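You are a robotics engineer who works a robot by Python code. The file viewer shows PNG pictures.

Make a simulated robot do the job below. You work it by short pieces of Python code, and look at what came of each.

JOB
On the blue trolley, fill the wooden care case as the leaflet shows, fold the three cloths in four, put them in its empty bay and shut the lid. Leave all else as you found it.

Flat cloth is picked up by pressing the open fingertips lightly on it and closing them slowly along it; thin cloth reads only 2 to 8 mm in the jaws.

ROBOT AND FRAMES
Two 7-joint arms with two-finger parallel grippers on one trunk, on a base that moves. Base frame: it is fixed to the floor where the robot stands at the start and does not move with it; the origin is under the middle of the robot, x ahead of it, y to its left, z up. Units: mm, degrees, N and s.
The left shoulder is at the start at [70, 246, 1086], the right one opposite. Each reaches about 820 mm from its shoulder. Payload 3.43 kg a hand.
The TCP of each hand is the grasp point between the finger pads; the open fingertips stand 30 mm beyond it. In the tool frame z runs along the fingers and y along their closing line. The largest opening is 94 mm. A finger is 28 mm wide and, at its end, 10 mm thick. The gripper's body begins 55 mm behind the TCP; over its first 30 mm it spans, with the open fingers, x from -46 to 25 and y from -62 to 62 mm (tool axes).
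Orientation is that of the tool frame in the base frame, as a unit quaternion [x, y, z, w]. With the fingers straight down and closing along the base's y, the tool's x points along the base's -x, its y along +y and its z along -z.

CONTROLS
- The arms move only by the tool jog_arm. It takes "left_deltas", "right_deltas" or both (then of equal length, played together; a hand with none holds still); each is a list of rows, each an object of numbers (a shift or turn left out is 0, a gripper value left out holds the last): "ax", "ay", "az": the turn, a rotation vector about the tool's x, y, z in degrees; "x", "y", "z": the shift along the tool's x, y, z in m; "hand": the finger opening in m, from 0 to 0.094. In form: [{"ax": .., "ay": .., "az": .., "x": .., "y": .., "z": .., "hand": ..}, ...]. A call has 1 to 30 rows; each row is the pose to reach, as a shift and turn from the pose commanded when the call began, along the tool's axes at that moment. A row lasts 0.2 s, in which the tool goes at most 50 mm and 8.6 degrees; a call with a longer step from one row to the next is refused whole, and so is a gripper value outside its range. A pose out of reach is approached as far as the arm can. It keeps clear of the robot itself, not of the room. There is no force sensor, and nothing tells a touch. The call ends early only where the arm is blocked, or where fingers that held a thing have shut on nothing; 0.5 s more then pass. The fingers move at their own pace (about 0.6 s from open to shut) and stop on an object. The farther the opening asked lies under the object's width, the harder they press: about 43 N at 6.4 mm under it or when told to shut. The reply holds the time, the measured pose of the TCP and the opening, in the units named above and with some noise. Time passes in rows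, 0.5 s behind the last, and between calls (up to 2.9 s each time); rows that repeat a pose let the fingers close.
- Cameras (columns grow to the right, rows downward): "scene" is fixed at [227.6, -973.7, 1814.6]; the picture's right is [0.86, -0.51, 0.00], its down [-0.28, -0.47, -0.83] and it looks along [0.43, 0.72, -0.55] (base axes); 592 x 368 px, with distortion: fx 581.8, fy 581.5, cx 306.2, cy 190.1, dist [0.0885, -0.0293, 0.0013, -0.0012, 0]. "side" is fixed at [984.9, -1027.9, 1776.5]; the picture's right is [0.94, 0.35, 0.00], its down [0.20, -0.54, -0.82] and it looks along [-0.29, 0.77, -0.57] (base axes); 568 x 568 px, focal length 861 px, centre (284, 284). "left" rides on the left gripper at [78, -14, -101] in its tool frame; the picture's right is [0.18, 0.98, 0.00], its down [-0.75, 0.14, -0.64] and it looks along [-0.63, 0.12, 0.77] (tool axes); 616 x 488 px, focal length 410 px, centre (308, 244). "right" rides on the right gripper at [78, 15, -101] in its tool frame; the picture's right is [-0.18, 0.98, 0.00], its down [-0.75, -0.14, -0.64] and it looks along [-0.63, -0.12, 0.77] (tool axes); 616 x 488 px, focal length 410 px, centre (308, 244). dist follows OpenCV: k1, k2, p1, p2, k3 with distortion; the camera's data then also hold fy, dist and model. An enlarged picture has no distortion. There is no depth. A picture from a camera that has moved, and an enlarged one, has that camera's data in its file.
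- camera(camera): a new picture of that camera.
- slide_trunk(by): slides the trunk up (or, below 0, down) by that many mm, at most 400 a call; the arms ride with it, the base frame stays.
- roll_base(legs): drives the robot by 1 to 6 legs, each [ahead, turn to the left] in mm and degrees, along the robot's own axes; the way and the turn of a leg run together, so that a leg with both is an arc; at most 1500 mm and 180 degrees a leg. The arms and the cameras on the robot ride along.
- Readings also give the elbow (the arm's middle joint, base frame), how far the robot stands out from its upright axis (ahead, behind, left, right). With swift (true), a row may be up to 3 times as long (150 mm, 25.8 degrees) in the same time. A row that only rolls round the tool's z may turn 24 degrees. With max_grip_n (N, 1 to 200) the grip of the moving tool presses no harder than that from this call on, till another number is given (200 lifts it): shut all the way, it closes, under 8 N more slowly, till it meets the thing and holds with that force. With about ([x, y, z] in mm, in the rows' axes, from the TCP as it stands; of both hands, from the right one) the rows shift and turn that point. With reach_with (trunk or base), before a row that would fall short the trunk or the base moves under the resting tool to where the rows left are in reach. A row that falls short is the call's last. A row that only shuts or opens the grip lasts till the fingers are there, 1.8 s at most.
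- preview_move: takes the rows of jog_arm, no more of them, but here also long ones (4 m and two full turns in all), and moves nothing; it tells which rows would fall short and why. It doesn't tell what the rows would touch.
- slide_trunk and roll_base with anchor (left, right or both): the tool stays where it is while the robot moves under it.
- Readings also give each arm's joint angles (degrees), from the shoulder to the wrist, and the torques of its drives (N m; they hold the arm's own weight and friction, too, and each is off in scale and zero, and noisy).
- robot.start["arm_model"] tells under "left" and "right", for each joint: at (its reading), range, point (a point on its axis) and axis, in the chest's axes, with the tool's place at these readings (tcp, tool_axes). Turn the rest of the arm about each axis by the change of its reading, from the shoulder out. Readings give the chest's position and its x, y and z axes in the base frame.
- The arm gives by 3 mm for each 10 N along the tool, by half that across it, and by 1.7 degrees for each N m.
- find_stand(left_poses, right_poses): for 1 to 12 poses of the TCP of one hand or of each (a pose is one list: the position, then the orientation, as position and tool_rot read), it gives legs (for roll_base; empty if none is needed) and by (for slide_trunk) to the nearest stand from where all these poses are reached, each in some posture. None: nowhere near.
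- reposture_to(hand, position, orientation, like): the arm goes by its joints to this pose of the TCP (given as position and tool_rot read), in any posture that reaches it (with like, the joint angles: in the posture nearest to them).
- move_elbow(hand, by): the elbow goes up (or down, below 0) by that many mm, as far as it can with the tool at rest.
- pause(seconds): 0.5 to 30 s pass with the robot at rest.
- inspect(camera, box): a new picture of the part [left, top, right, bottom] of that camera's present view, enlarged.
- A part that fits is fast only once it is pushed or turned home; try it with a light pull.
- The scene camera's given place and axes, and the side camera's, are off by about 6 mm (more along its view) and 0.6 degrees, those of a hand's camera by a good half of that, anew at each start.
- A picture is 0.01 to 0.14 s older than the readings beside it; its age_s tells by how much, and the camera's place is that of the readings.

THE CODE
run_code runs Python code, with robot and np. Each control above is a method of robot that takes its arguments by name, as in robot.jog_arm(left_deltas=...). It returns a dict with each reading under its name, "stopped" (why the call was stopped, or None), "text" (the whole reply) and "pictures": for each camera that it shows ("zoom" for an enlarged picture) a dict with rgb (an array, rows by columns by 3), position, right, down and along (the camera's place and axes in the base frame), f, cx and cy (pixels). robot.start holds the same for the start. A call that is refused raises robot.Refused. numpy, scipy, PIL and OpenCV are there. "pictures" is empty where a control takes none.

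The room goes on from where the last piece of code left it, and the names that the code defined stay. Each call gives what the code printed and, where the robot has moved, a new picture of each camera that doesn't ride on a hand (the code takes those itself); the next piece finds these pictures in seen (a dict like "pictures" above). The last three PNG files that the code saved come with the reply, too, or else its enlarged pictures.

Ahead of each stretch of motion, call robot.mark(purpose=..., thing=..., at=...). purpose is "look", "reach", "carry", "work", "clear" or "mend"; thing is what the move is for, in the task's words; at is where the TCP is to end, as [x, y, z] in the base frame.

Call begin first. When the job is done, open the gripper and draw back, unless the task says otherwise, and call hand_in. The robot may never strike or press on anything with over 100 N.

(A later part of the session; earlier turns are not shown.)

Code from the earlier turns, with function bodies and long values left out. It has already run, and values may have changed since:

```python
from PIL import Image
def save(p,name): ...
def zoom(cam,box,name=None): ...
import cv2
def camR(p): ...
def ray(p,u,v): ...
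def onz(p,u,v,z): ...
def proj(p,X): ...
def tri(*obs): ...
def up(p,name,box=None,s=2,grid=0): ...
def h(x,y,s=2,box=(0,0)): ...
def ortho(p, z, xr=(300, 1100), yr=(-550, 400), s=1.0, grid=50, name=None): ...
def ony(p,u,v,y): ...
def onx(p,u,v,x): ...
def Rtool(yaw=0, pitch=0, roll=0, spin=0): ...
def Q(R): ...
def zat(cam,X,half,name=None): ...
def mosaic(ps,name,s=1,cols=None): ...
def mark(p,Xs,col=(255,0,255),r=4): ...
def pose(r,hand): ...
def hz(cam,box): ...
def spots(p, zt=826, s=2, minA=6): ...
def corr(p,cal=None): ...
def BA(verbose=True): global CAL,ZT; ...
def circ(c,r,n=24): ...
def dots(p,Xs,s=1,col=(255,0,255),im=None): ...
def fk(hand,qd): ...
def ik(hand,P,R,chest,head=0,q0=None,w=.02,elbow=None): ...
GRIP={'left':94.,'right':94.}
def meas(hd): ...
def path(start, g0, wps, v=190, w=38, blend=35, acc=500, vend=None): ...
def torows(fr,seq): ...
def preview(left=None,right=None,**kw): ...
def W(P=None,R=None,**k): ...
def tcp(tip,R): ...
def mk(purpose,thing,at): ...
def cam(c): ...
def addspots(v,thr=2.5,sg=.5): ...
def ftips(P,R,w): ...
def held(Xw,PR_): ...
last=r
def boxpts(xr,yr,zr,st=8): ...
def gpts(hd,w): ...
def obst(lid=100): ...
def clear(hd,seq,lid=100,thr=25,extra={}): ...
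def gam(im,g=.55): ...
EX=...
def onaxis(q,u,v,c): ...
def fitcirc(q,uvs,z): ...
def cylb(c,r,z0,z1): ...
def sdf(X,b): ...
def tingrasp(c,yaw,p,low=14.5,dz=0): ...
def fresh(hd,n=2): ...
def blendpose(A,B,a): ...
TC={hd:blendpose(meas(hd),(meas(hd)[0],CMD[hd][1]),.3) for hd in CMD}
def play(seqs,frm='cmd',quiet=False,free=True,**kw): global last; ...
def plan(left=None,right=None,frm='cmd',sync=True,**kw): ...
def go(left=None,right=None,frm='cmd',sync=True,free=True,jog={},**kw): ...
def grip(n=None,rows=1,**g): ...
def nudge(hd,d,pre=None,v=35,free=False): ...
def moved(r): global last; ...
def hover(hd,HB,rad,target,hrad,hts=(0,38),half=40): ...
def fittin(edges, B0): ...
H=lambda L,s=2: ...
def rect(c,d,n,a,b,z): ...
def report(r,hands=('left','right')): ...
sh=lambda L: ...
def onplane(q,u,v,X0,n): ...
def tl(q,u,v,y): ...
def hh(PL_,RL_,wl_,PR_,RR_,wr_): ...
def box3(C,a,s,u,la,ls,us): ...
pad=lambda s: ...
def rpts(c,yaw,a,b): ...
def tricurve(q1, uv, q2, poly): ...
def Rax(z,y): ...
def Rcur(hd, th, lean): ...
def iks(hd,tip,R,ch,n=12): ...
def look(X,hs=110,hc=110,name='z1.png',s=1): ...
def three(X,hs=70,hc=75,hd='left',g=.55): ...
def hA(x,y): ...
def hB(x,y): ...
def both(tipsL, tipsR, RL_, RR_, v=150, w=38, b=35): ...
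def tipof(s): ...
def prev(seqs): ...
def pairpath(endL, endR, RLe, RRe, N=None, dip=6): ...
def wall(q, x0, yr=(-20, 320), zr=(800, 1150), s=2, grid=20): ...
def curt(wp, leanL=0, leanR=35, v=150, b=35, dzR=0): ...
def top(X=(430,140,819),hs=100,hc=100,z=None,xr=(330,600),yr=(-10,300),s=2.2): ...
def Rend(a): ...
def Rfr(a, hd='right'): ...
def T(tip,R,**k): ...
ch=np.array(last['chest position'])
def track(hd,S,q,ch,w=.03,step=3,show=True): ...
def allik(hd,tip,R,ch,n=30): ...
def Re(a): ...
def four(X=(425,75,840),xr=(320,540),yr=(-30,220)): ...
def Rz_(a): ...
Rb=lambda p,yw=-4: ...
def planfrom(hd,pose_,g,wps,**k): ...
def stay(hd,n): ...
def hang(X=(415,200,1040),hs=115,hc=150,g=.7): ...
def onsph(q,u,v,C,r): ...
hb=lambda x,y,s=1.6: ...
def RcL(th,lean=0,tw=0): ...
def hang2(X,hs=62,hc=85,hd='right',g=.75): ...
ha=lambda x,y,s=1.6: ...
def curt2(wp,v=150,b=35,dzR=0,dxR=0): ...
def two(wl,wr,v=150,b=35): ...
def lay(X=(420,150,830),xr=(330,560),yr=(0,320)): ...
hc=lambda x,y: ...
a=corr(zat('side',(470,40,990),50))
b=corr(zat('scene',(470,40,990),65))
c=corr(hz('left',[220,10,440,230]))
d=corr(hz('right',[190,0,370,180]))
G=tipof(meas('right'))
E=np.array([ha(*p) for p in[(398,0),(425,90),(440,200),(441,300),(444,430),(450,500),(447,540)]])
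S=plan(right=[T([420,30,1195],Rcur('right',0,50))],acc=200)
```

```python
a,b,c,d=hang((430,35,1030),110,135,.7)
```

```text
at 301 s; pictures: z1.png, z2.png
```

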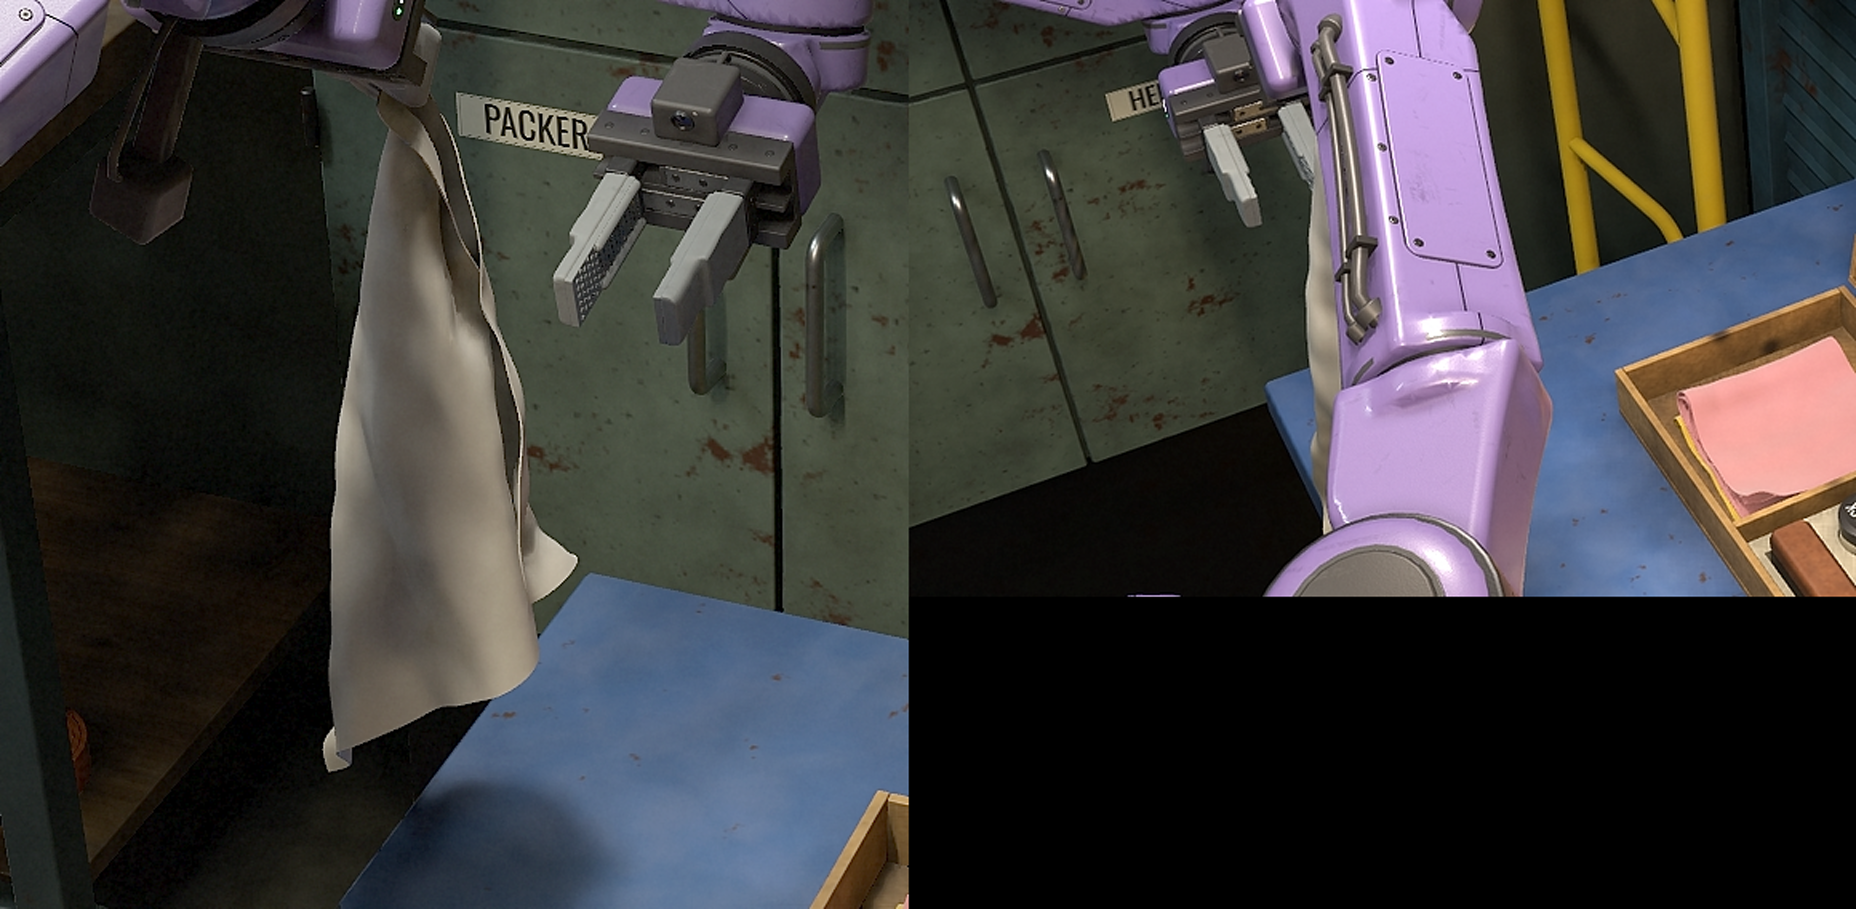

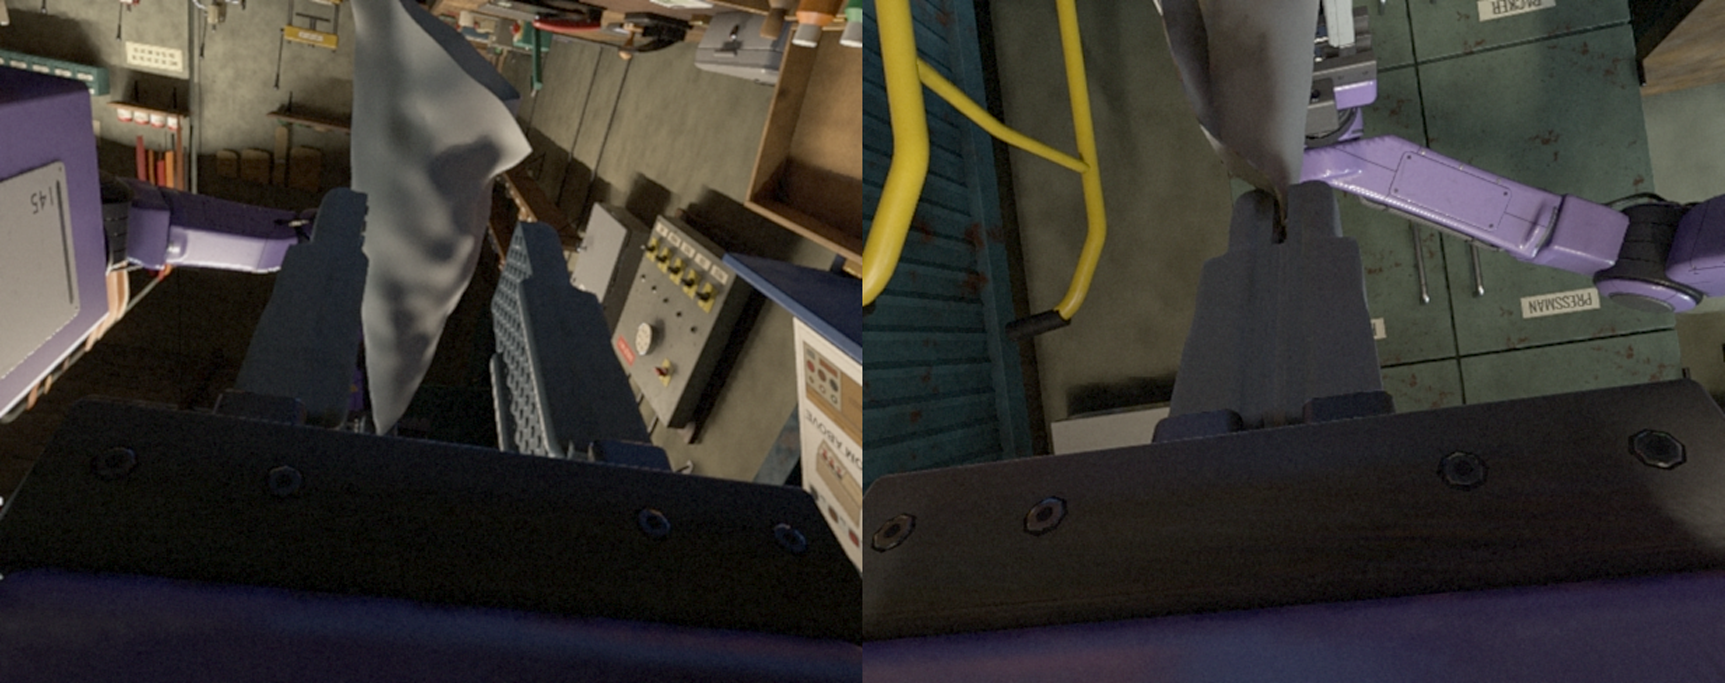

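```python
a=corr(zat('side',(465,50,985),40));c=corr(hz('left',[270,30,420,180]))
mosaic([gam(a['rgb'],.7),gam(c['rgb'],.55)],'z1.png',1.5)
```

```text
at 301 s; pictures: z1.png
```

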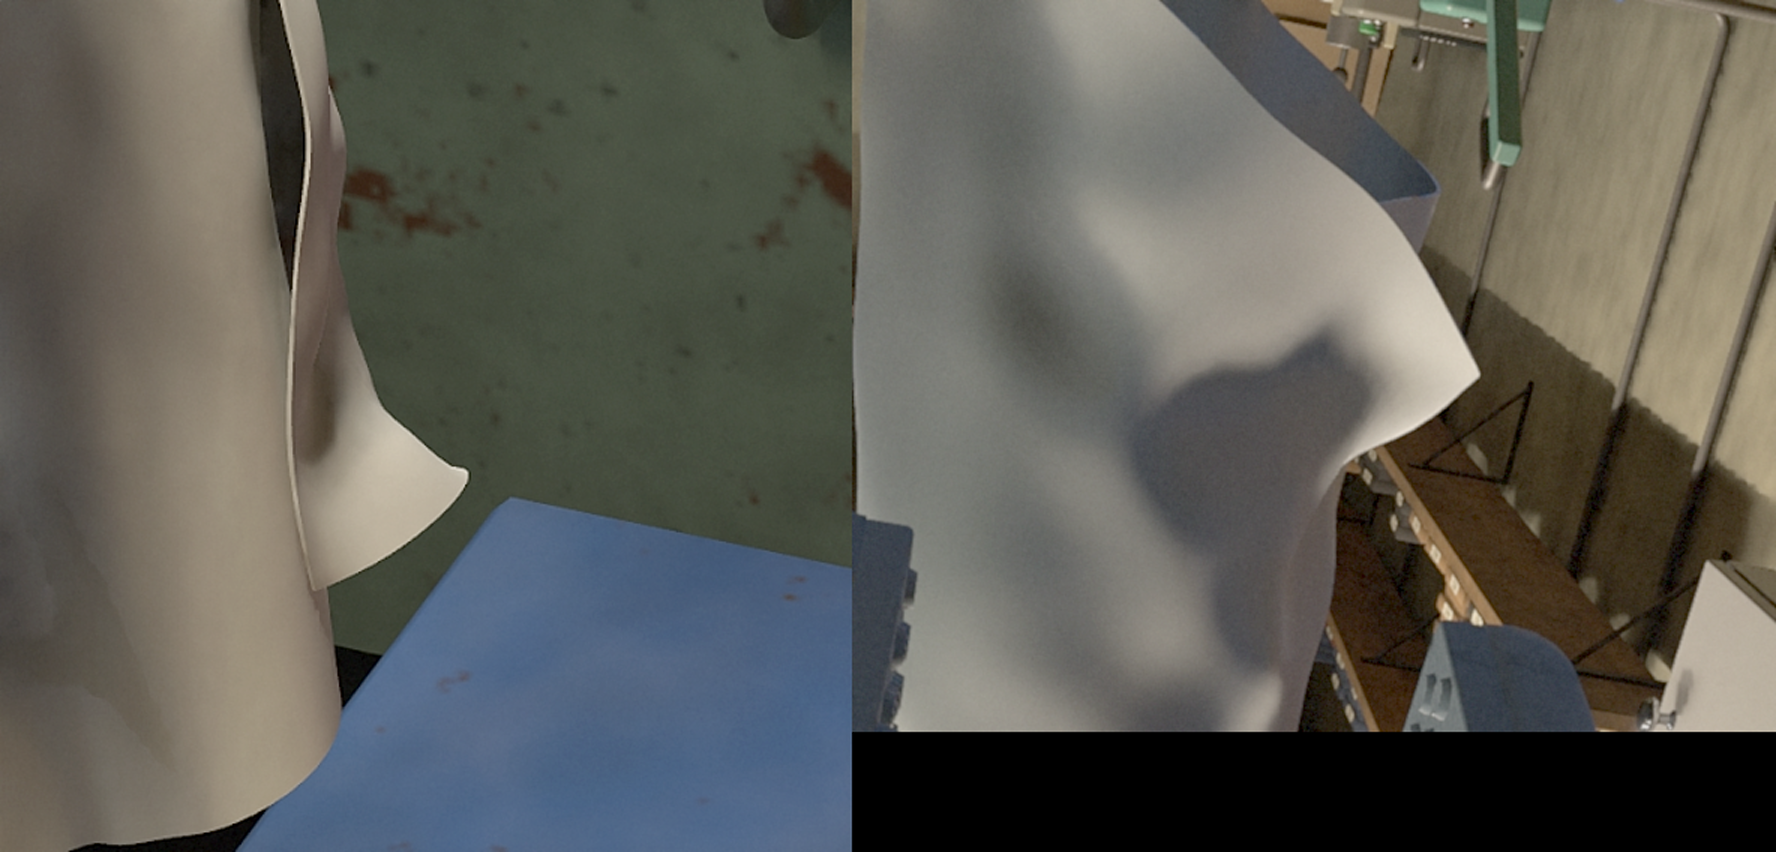

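```python
G=tipof(meas('right'))
hc5=lambda x,y:(h(x,y,1.5)[0]-568,h(x,y,1.5)[1])
print('fold',tri((a,*h(467,475,1.5)),(c,*hc5(1479,374))))
print('curl',tri((a,*h(338,735,1.5)),(c,*hc5(1440,190))))
for r_ in(215,222,230): print(r_,onsph(a,*h(315,590,1.5),G,r_)[1])
o,d_=ray(a,*h(315,590,1.5));F=tri((a,*h(467,475,1.5)),(c,*hc5(1479,374)))[0]
for y in(0,10,20,30): X=ony(a,*h(315,590,1.5),y);print(X,np.linalg.norm(X-F).round(),np.linalg.norm(X-G).round(),(proj(c,X)[0]+[568,0])*1.5)
print(np.linalg.norm(F-G))
```

```text
fold (array([475.1,  34.4, 983.5]), [0.5, 0.5])
curl (array([470.4,  -6.9, 960.8]), [0.9, 0.9])
215 [471.1 -11.3 990.4]
222 [463.8   3.2 979.2]
230 [456.9  16.9 968.5]
[465.4   0.  981.6] 36.0 220.0 [1392.7  316.5]
[460.3  10.  973.9] 30.0 226.0 [1383.4  271.2]
[455.3  20.  966.2] 30.0 232.0 [1373.4  222.2]
[450.3  30.  958.4] 36.0 239.0 [1362.5  169. ]
218.8810768702748
at 301 s; pictures: none, as the robot has not moved
```

```python
S=plan(right=[T([428,25,1197],Rtool(150,10)),T([440,20,1200],Rtool(225,-8))],acc=200);prev(S)
o=track('right',S['right'],np.array(last['right_joint angles']),ch,step=5);print(min(hh(*TC['left'],38,*s) for s in S['right']))
mk('work','white cloth',S['right'][-1][0])
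r=play(S)
```

```text
21 rows: every row is in reach
0 [ 420.   30. 1195.] [ 97.  32. 106. 106. -45. -71.   2.] 0.0 [ 320. -436. 1234.]
5 [ 421.   28. 1195.] [ 105.   15.  104.   83.  -25. -106.  -17.] 0.0 [ 338. -355. 1273.]
10 [ 429.   23. 1197.] [ 111.    1.  101.   68.  -15. -134.  -33.] 0.0 [ 331. -284. 1305.]
15 [ 435.   21. 1198.] [ 105.    0.  111.   73.  -23. -145.  -58.] 0.0 [ 340. -280. 1277.]
20 [ 440.   20. 1200.] [  96.   -1.  122.   79.  -28. -155.  -79.] 0.0 [ 348. -278. 1240.]
260.2
right at [ 437.1   17.  1229.5] err [ 0.1 -0.  -0.2] rot err [ 0.2  0.2 -0.1] w 1.6 elbow [342.0, -296.0, 1273.0] q [103.5, 3.0, 112.3, 79.2, -32.2, -138.1, -93.3]
t 305.8 chest [-7.0, -59.9, 1194.4] stopped None
   NOTE ["right joints allow a turn about the tool's z of: [330.0, -100.0]"]
at 306 s; pictures: scene, side
```

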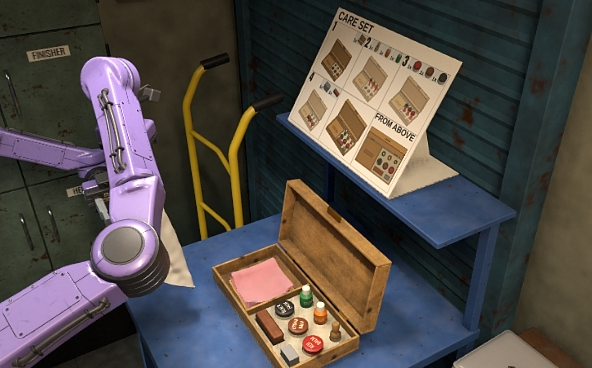

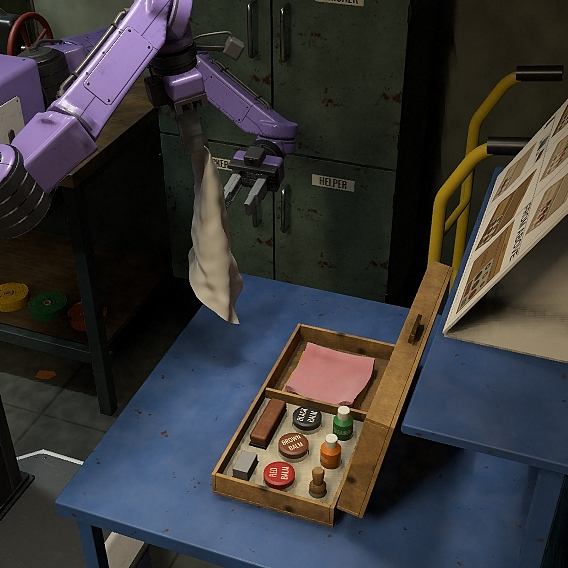

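```python
a,b,c,d=hang((430,45,1030),110,135,.65)
```

```text
at 307 s; pictures: z1.png, z2.png
```

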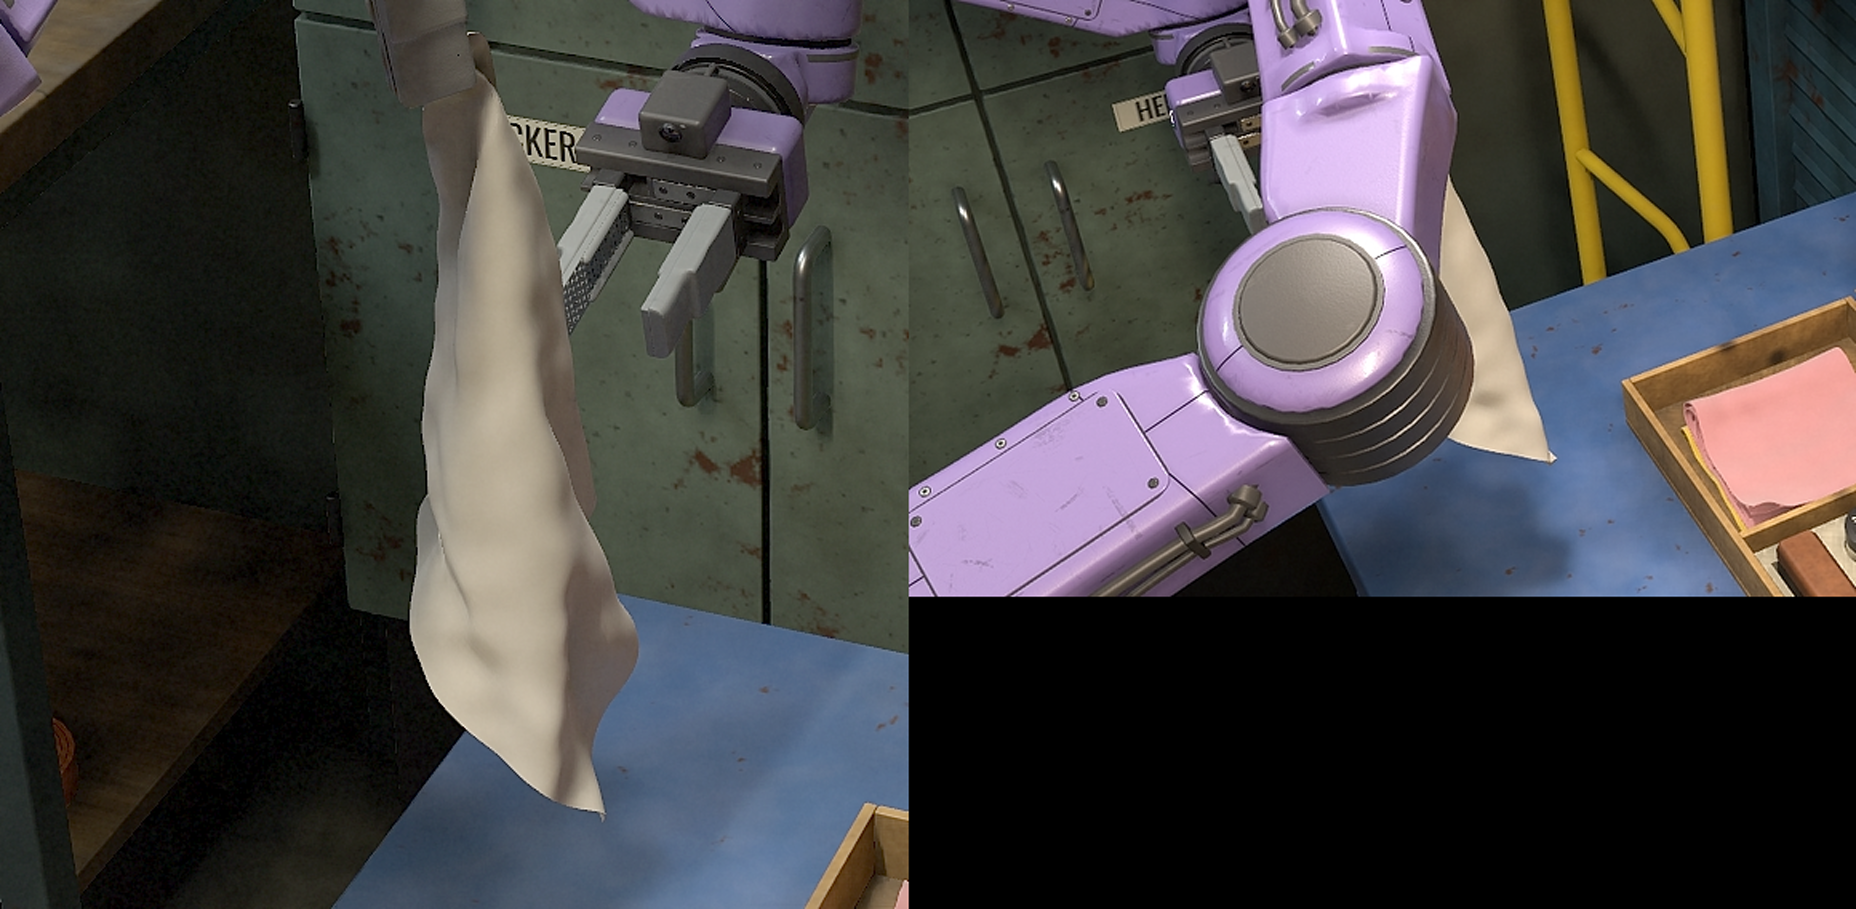

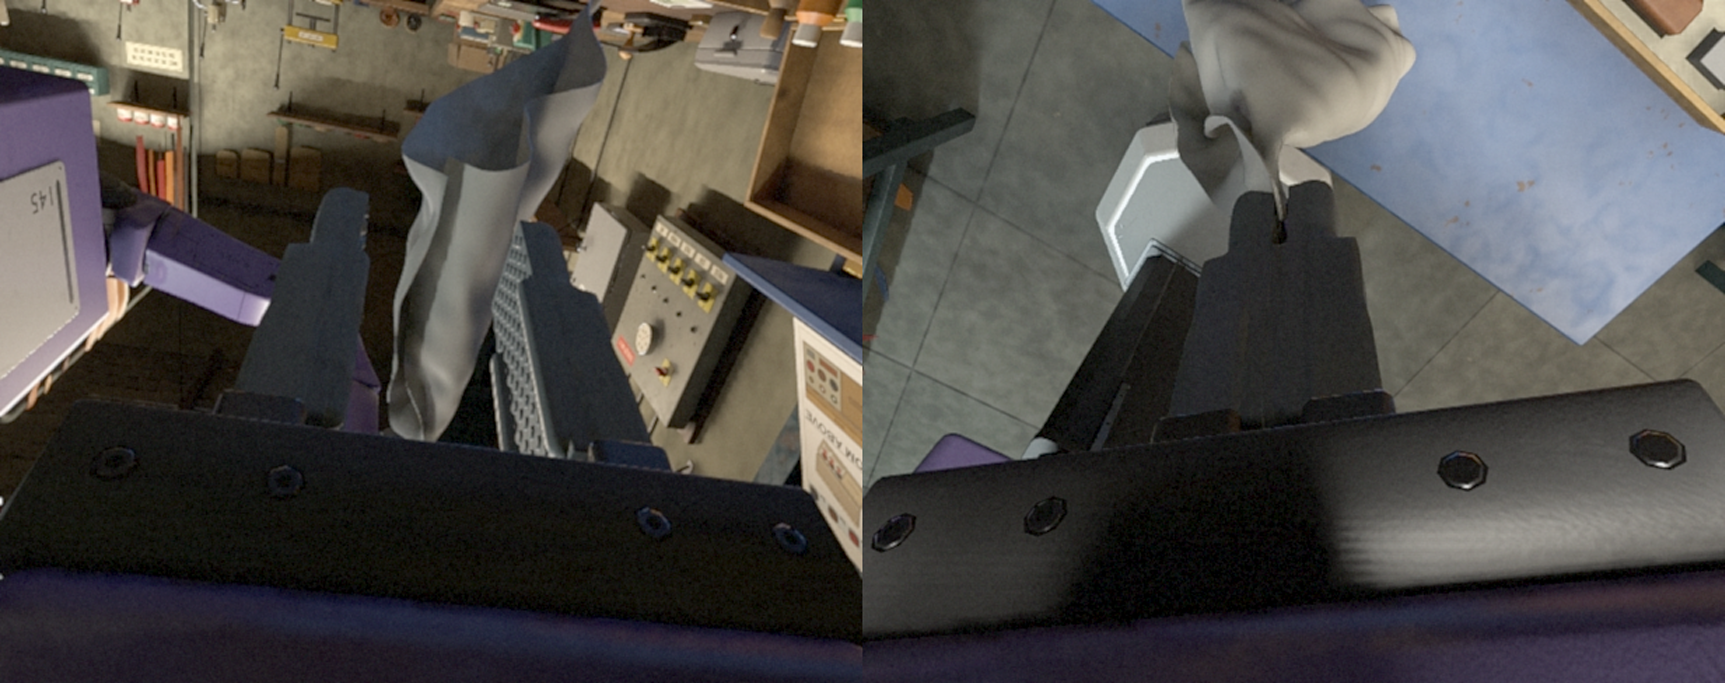

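```python
c=corr(hz('left',[255,60,405,210]));d=corr(hz('right',[190,0,340,150]));a=corr(zat('side',(420,70,990),45))
mosaic([gam(c['rgb'],.5),gam(d['rgb'],.7)],'z1.png',1.5);Image.fromarray(cv2.resize(gam(a['rgb'],.7),None,fx=1.5,fy=1.5)).save('z2.png')
```

```text
at 307 s; pictures: z1.png, z2.png
```

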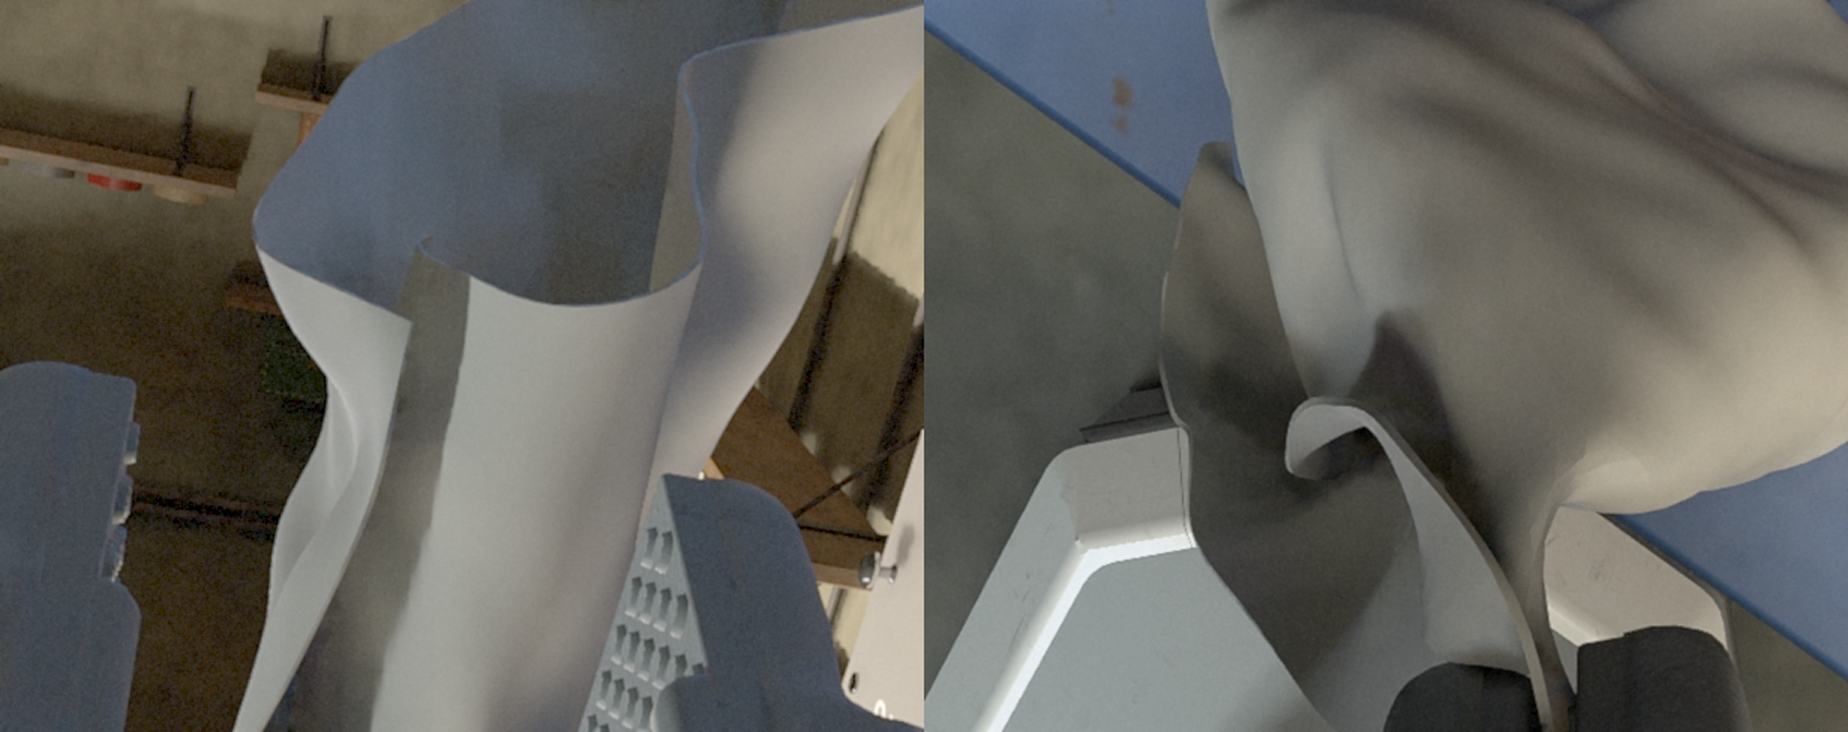

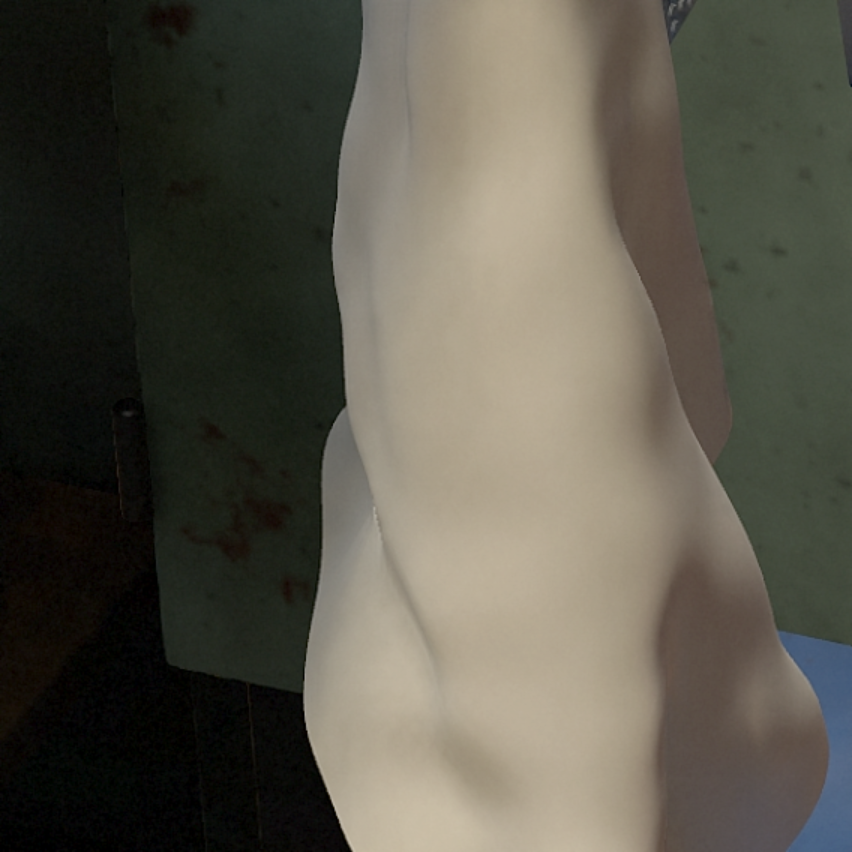

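```python
import inspect as _i
print(tipof(TC['left']),tipof(TC['right']),GRIP)
print(TC['left'][1].round(2)); print(TC['right'][1].round(2))
a,b,c,d=hang((440,40,1040),hs=125,hc=120)
```

```text
[415.3 215.  989.7] [ 440.    20.  1199.9] {'left': 38.0, 'right': 0.0}
[[-0.   1.  -0. ]
 [ 0.2 -0.  -1. ]
 [-1.  -0.  -0.2]]
[[ 0.7  0.7  0.1]
 [ 0.7 -0.7  0.1]
 [ 0.1 -0.  -1. ]]
at 307 s; pictures: z1.png, z2.png
```

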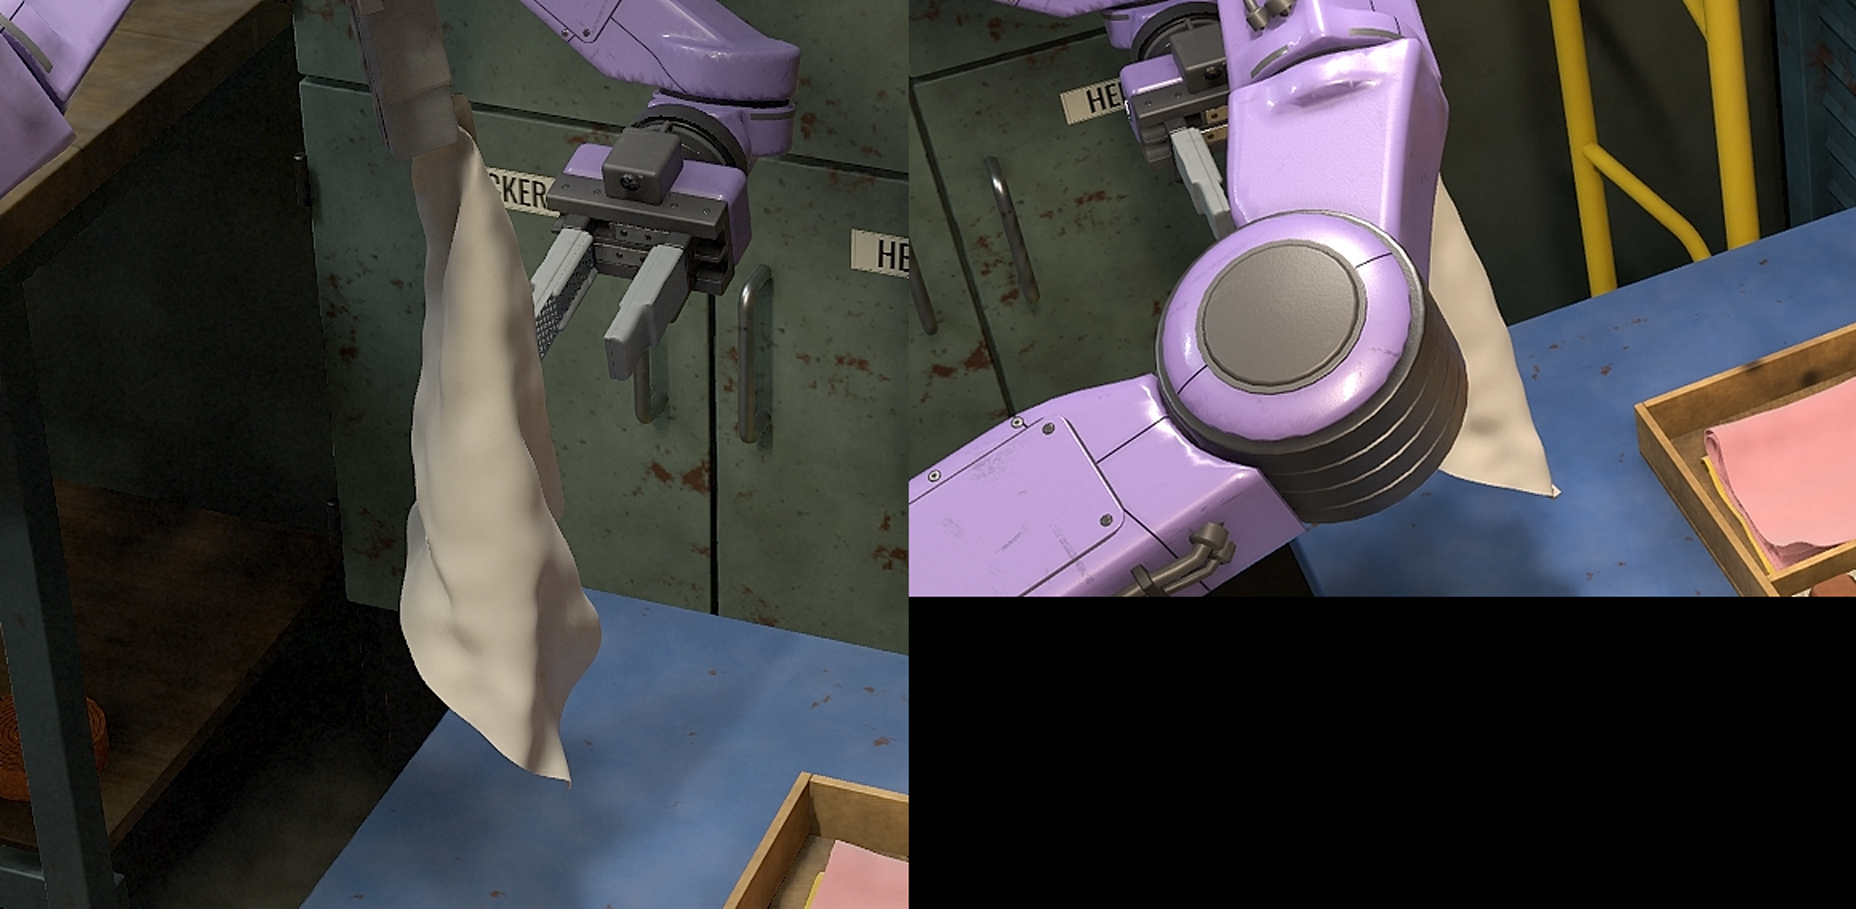

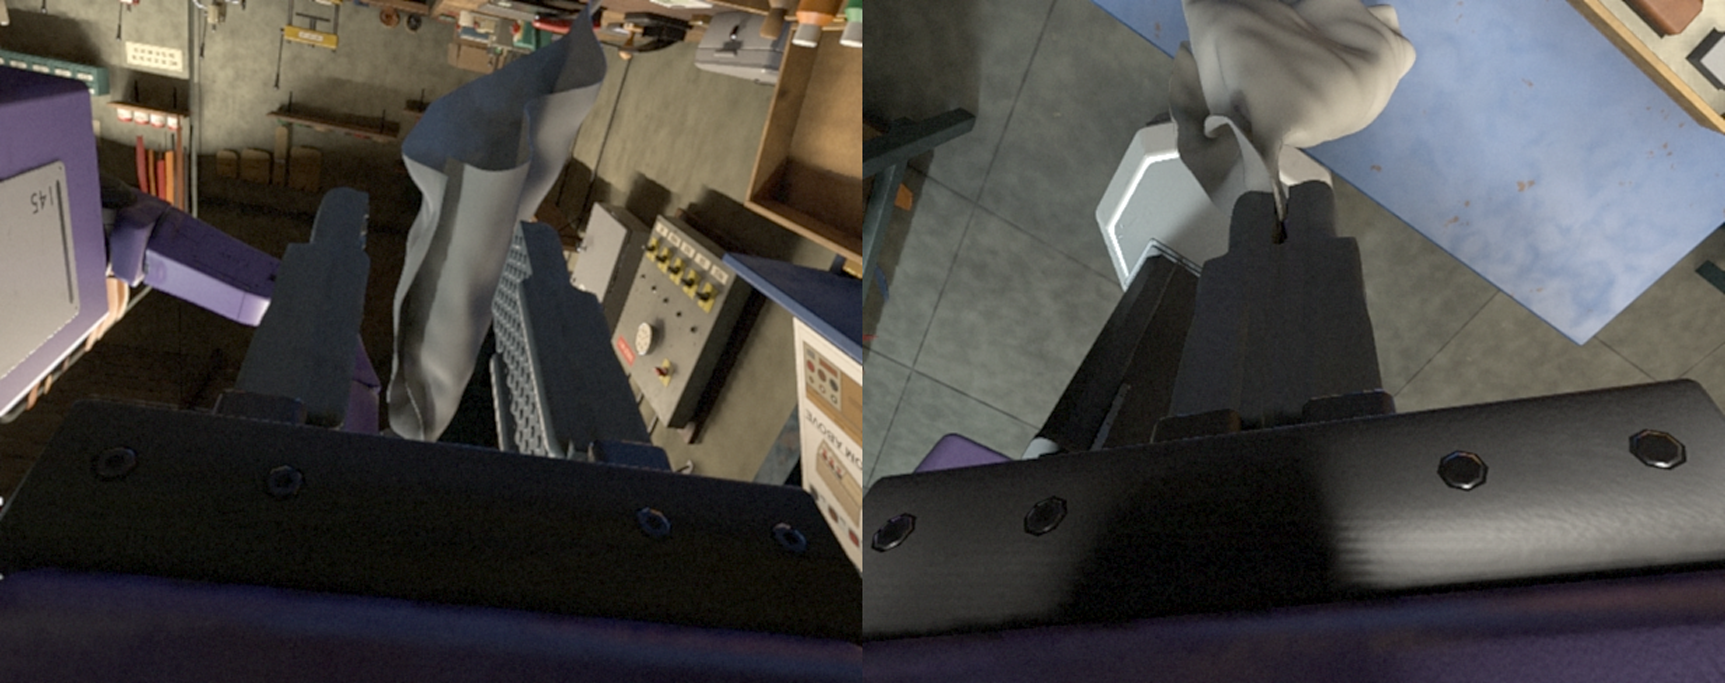

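```python
c=corr(hz('left',[270,55,410,166]));d=corr(hz('right',[190,0,330,111]))
mosaic([gam(c['rgb'],.65),gam(d['rgb'],.65)],'z2.png',1.5)
c2=corr(hz('left',[200,0,480,330]))
mosaic([gam(c2['rgb'],.7)[::-1,::-1]],'z1.png',2)
print(c['position'],d['position'],c2['rgb'].shape)
```

```text
[400.4 359.7 941.3] [ 487.6   49.2 1336.4] (488, 616, 3)
at 307 s; pictures: z2.png, z1.png
```

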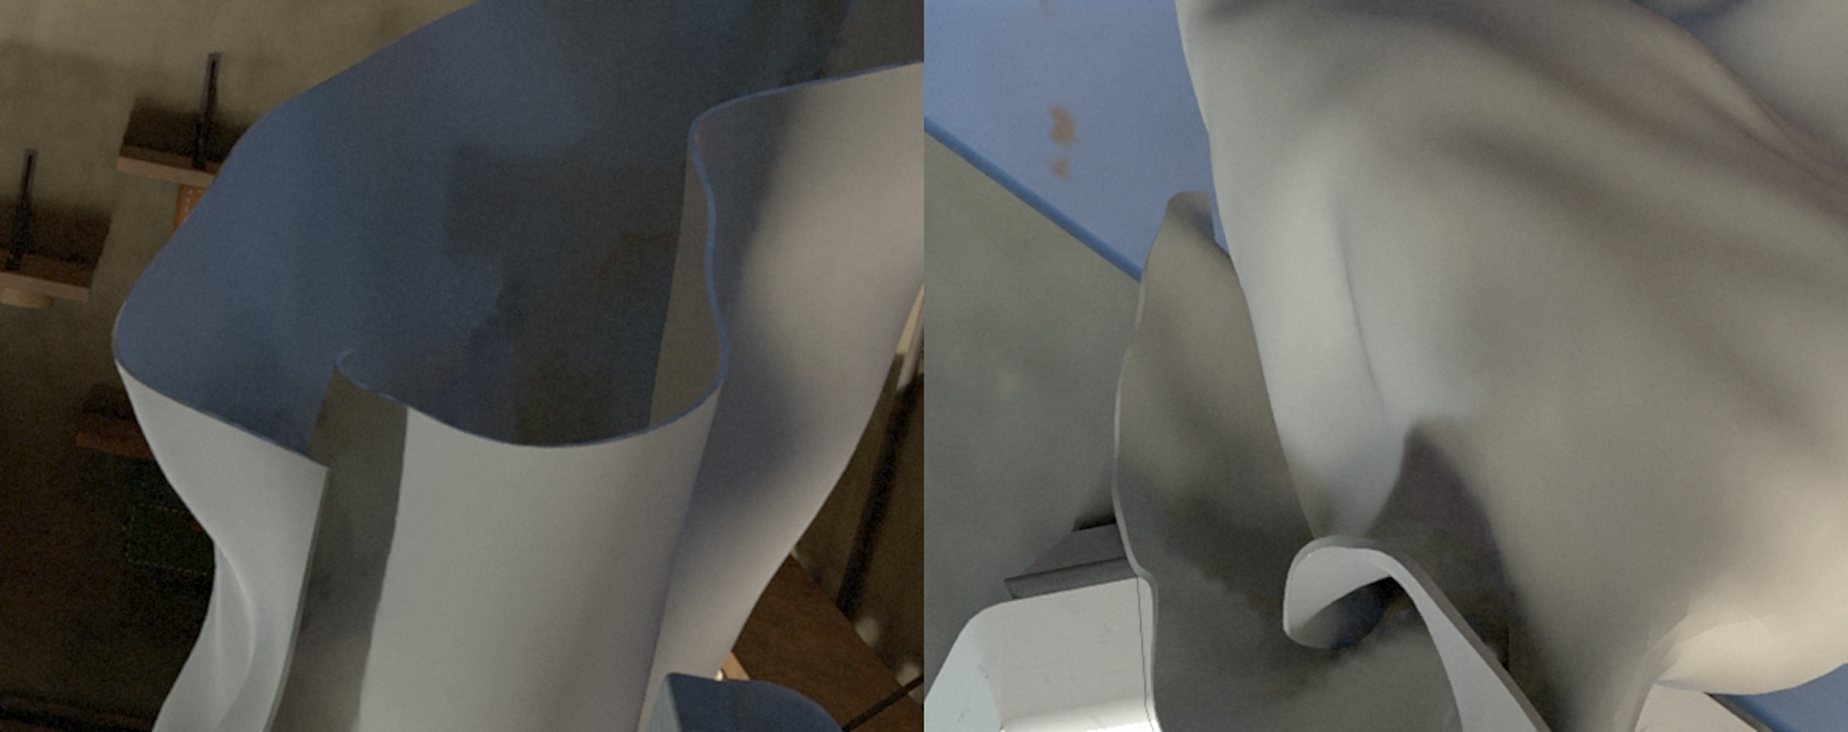

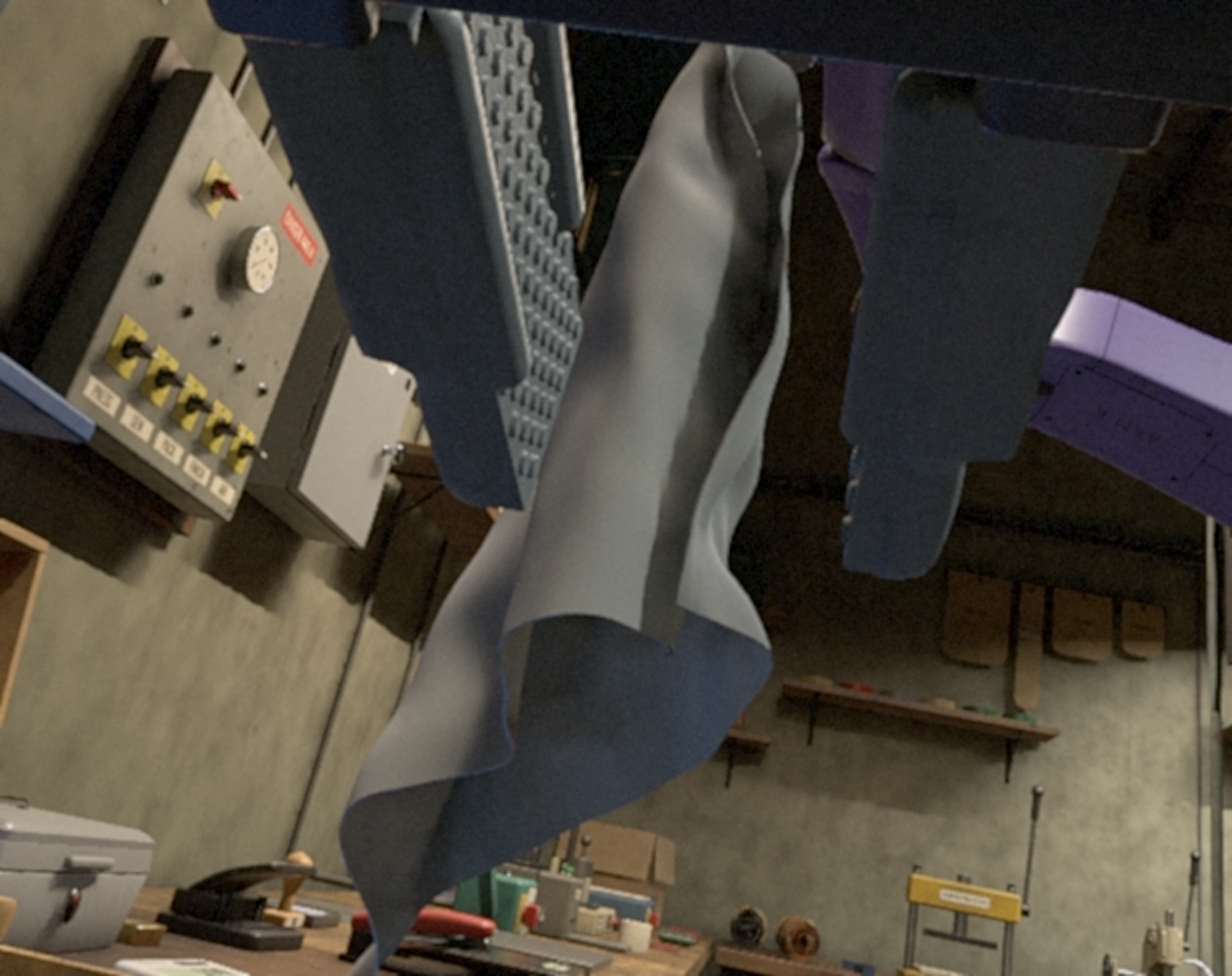

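```python
C_=h(328,467,1.5)
for p in [(1170,198),(1190,192),(1212,195),(1150,260)]:
    print(p,tri((c,*C_),(d,*hc(*p))))
# epipolar line of C in d
o,dd=ray(c,*C_)
for t in range(260,340,10):
    X=o+dd*t; u,v=proj(d,X)[0]; ua,va=proj(a,X)[0]
    print(t,X.round(1),np.linalg.norm(X-tipof(TC['right'])).round(1),'d',round((u+616.5)*1.5),round((v+.5)*1.5),'a',round(ua*1.6),round(va*1.6))
for nm,p in [('fold',(115,345)),('oc',(350,352)),('curlmid',(540,447)),('curl',(720,385)),('valley',(695,130))]:
    o,dd=ray(c,*h(*p,1.5)); print(nm,[ (o+dd*t).round(0).tolist() for t in (280,300,320,340)])
```

```text
(1170, 198) (array([425.5,  91.8, 994.7]), [1.6, 1.6])
(1190, 192) (array([426.5,  90.2, 994.9]), [0.7, 0.7])
(1212, 195) (array([427.2,  87.9, 995.3]), [0.2, 0.2])
(1150, 260) (array([422.2,  90.7, 995.6]), [5.0, 5.0])
260 [425.6 105.9 991.7] 225.7 d 1073 101 a 498 459
270 [426.6  96.1 993.6] 220.3 d 1150 150 a 491 466
280 [427.6  86.4 995.6] 215.2 d 1227 200 a 484 473
290 [428.5  76.6 997.5] 210.4 d 1303 248 a 477 480
300 [429.5  66.8 999.4] 206.1 d 1379 297 a 470 488
310 [ 430.5   57.1 1001.4] 202.1 d 1455 346 a 463 495
320 [ 431.4   47.3 1003.3] 198.6 d 1531 394 a 455 503
330 [ 432.4   37.6 1005.3] 195.5 d 1606 442 a 448 511
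fold [[405.0, 84.0, 988.0], [405.0, 64.0, 992.0], [406.0, 44.0, 995.0], [406.0, 25.0, 998.0]]
oc [[428.0, 84.0, 985.0], [430.0, 65.0, 988.0], [432.0, 45.0, 991.0], [434.0, 25.0, 994.0]]
curlmid [[448.0, 88.0, 990.0], [451.0, 69.0, 993.0], [454.0, 49.0, 997.0], [458.0, 30.0, 1000.0]]
curl [[463.0, 90.0, 981.0], [468.0, 70.0, 983.0], [472.0, 51.0, 986.0], [477.0, 32.0, 989.0]]
valley [[456.0, 86.0, 959.0], [460.0, 66.0, 960.0], [464.0, 47.0, 961.0], [468.0, 27.0, 963.0]]
at 307 s; pictures: none, as the robot has not moved
```

```python
a2=corr(zat('side',(450,70,1010),50))
mosaic([gam(a2['rgb'],.7)],'z1.png',1.6)
for p in [(560,515),(564,500),(550,430),(540,360),(600,630),(570,782),(402,620),(410,510)]:
    u,v=h(*p,1.6);print(p,[onz(a,u,v,z).round(0).tolist() for z in (1000,985,970,950)])
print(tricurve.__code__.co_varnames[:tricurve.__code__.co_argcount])
# vertical edge
for pc in [(322,510),(316,550),(300,620),(278,715)]:
    best=None
    poly=np.array([(1212,195),(1190,192),(1170,198),(1152,250),(1140,290),(1135,330),(1125,360),(1115,450),(1120,530),(1140,575),(1152,590),(1155,730)],float)
    for i in range(len(poly)-1):
        for s in np.linspace(0,1,12):
            q=poly[i]*(1-s)+poly[i+1]*s;X,e=tri((c,*h(*pc,1.5)),(d,*hc(*q)))
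            if best is None or e[0]<best[1]: best=(X,e[0],q)
    print(pc,best)
```

```text
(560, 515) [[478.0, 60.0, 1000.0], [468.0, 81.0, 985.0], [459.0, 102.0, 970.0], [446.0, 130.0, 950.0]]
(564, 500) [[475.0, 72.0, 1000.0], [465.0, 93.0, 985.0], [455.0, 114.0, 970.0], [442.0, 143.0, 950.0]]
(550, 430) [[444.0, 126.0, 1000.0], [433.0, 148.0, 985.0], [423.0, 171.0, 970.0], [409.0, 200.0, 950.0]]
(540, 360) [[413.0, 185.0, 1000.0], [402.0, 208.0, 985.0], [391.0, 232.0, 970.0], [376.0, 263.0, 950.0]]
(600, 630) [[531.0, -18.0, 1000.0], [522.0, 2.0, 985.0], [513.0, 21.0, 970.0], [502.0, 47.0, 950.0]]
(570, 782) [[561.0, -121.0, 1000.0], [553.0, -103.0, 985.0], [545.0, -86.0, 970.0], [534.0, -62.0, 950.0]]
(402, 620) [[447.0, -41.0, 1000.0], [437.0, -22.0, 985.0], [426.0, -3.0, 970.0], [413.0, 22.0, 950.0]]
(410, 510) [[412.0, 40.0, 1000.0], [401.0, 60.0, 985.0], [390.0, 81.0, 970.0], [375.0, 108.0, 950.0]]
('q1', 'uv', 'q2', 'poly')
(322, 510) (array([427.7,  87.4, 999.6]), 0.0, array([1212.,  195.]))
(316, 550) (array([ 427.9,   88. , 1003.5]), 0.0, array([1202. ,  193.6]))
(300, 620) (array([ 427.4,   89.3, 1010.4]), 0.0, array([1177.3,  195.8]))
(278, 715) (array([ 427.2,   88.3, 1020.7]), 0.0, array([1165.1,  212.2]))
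at 307 s; pictures: z1.png
```

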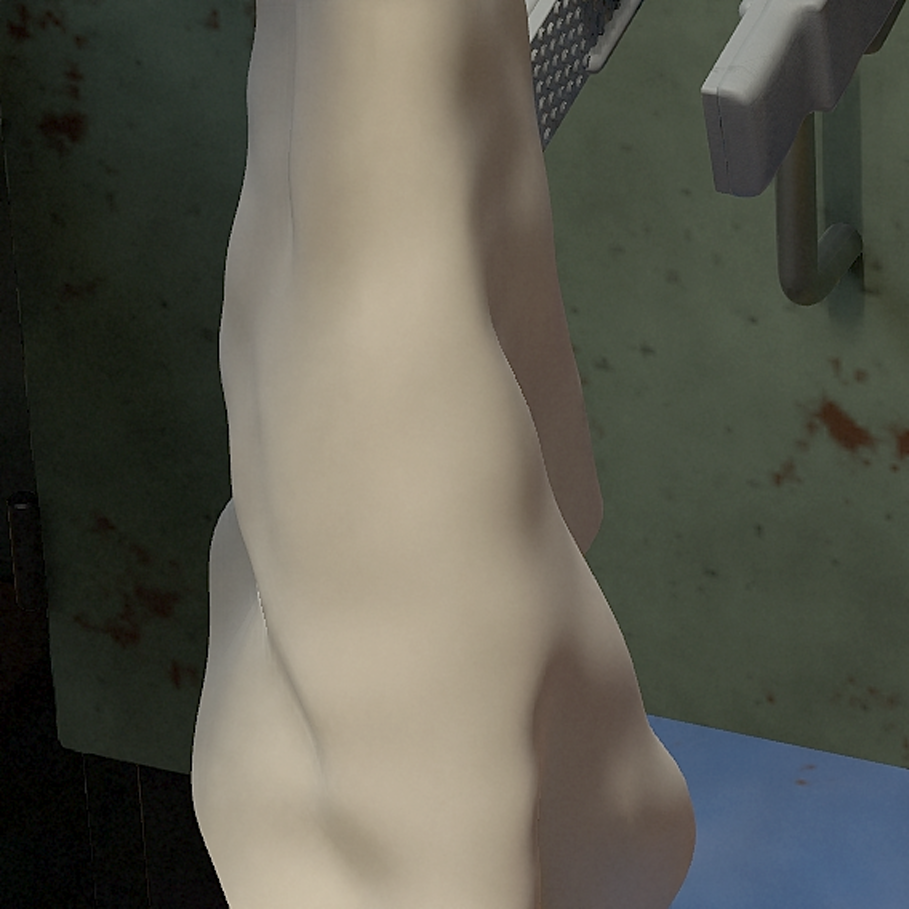

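```python
Cw=np.array([427.5,88,995.]);RG=Rtool(-115,84);ug=RG[:,2];ng=RG[:,1];print(ug,ng)
tipP=Cw+[0,0,13]-8*ng-30*ug
S=plan(left=[T(tipP,RG,g=22)],v=120);prev(S);clear('left',S['left'],extra=EX);print(tipP)
```

```text
[-0.4 -0.9 -0.1] [ 0.9 -0.4  0. ]
6 rows: every row is in reach
left 6 rows; near: {}
[ 432.9  118.4 1011.1]
at 307 s; pictures: scene, side
```

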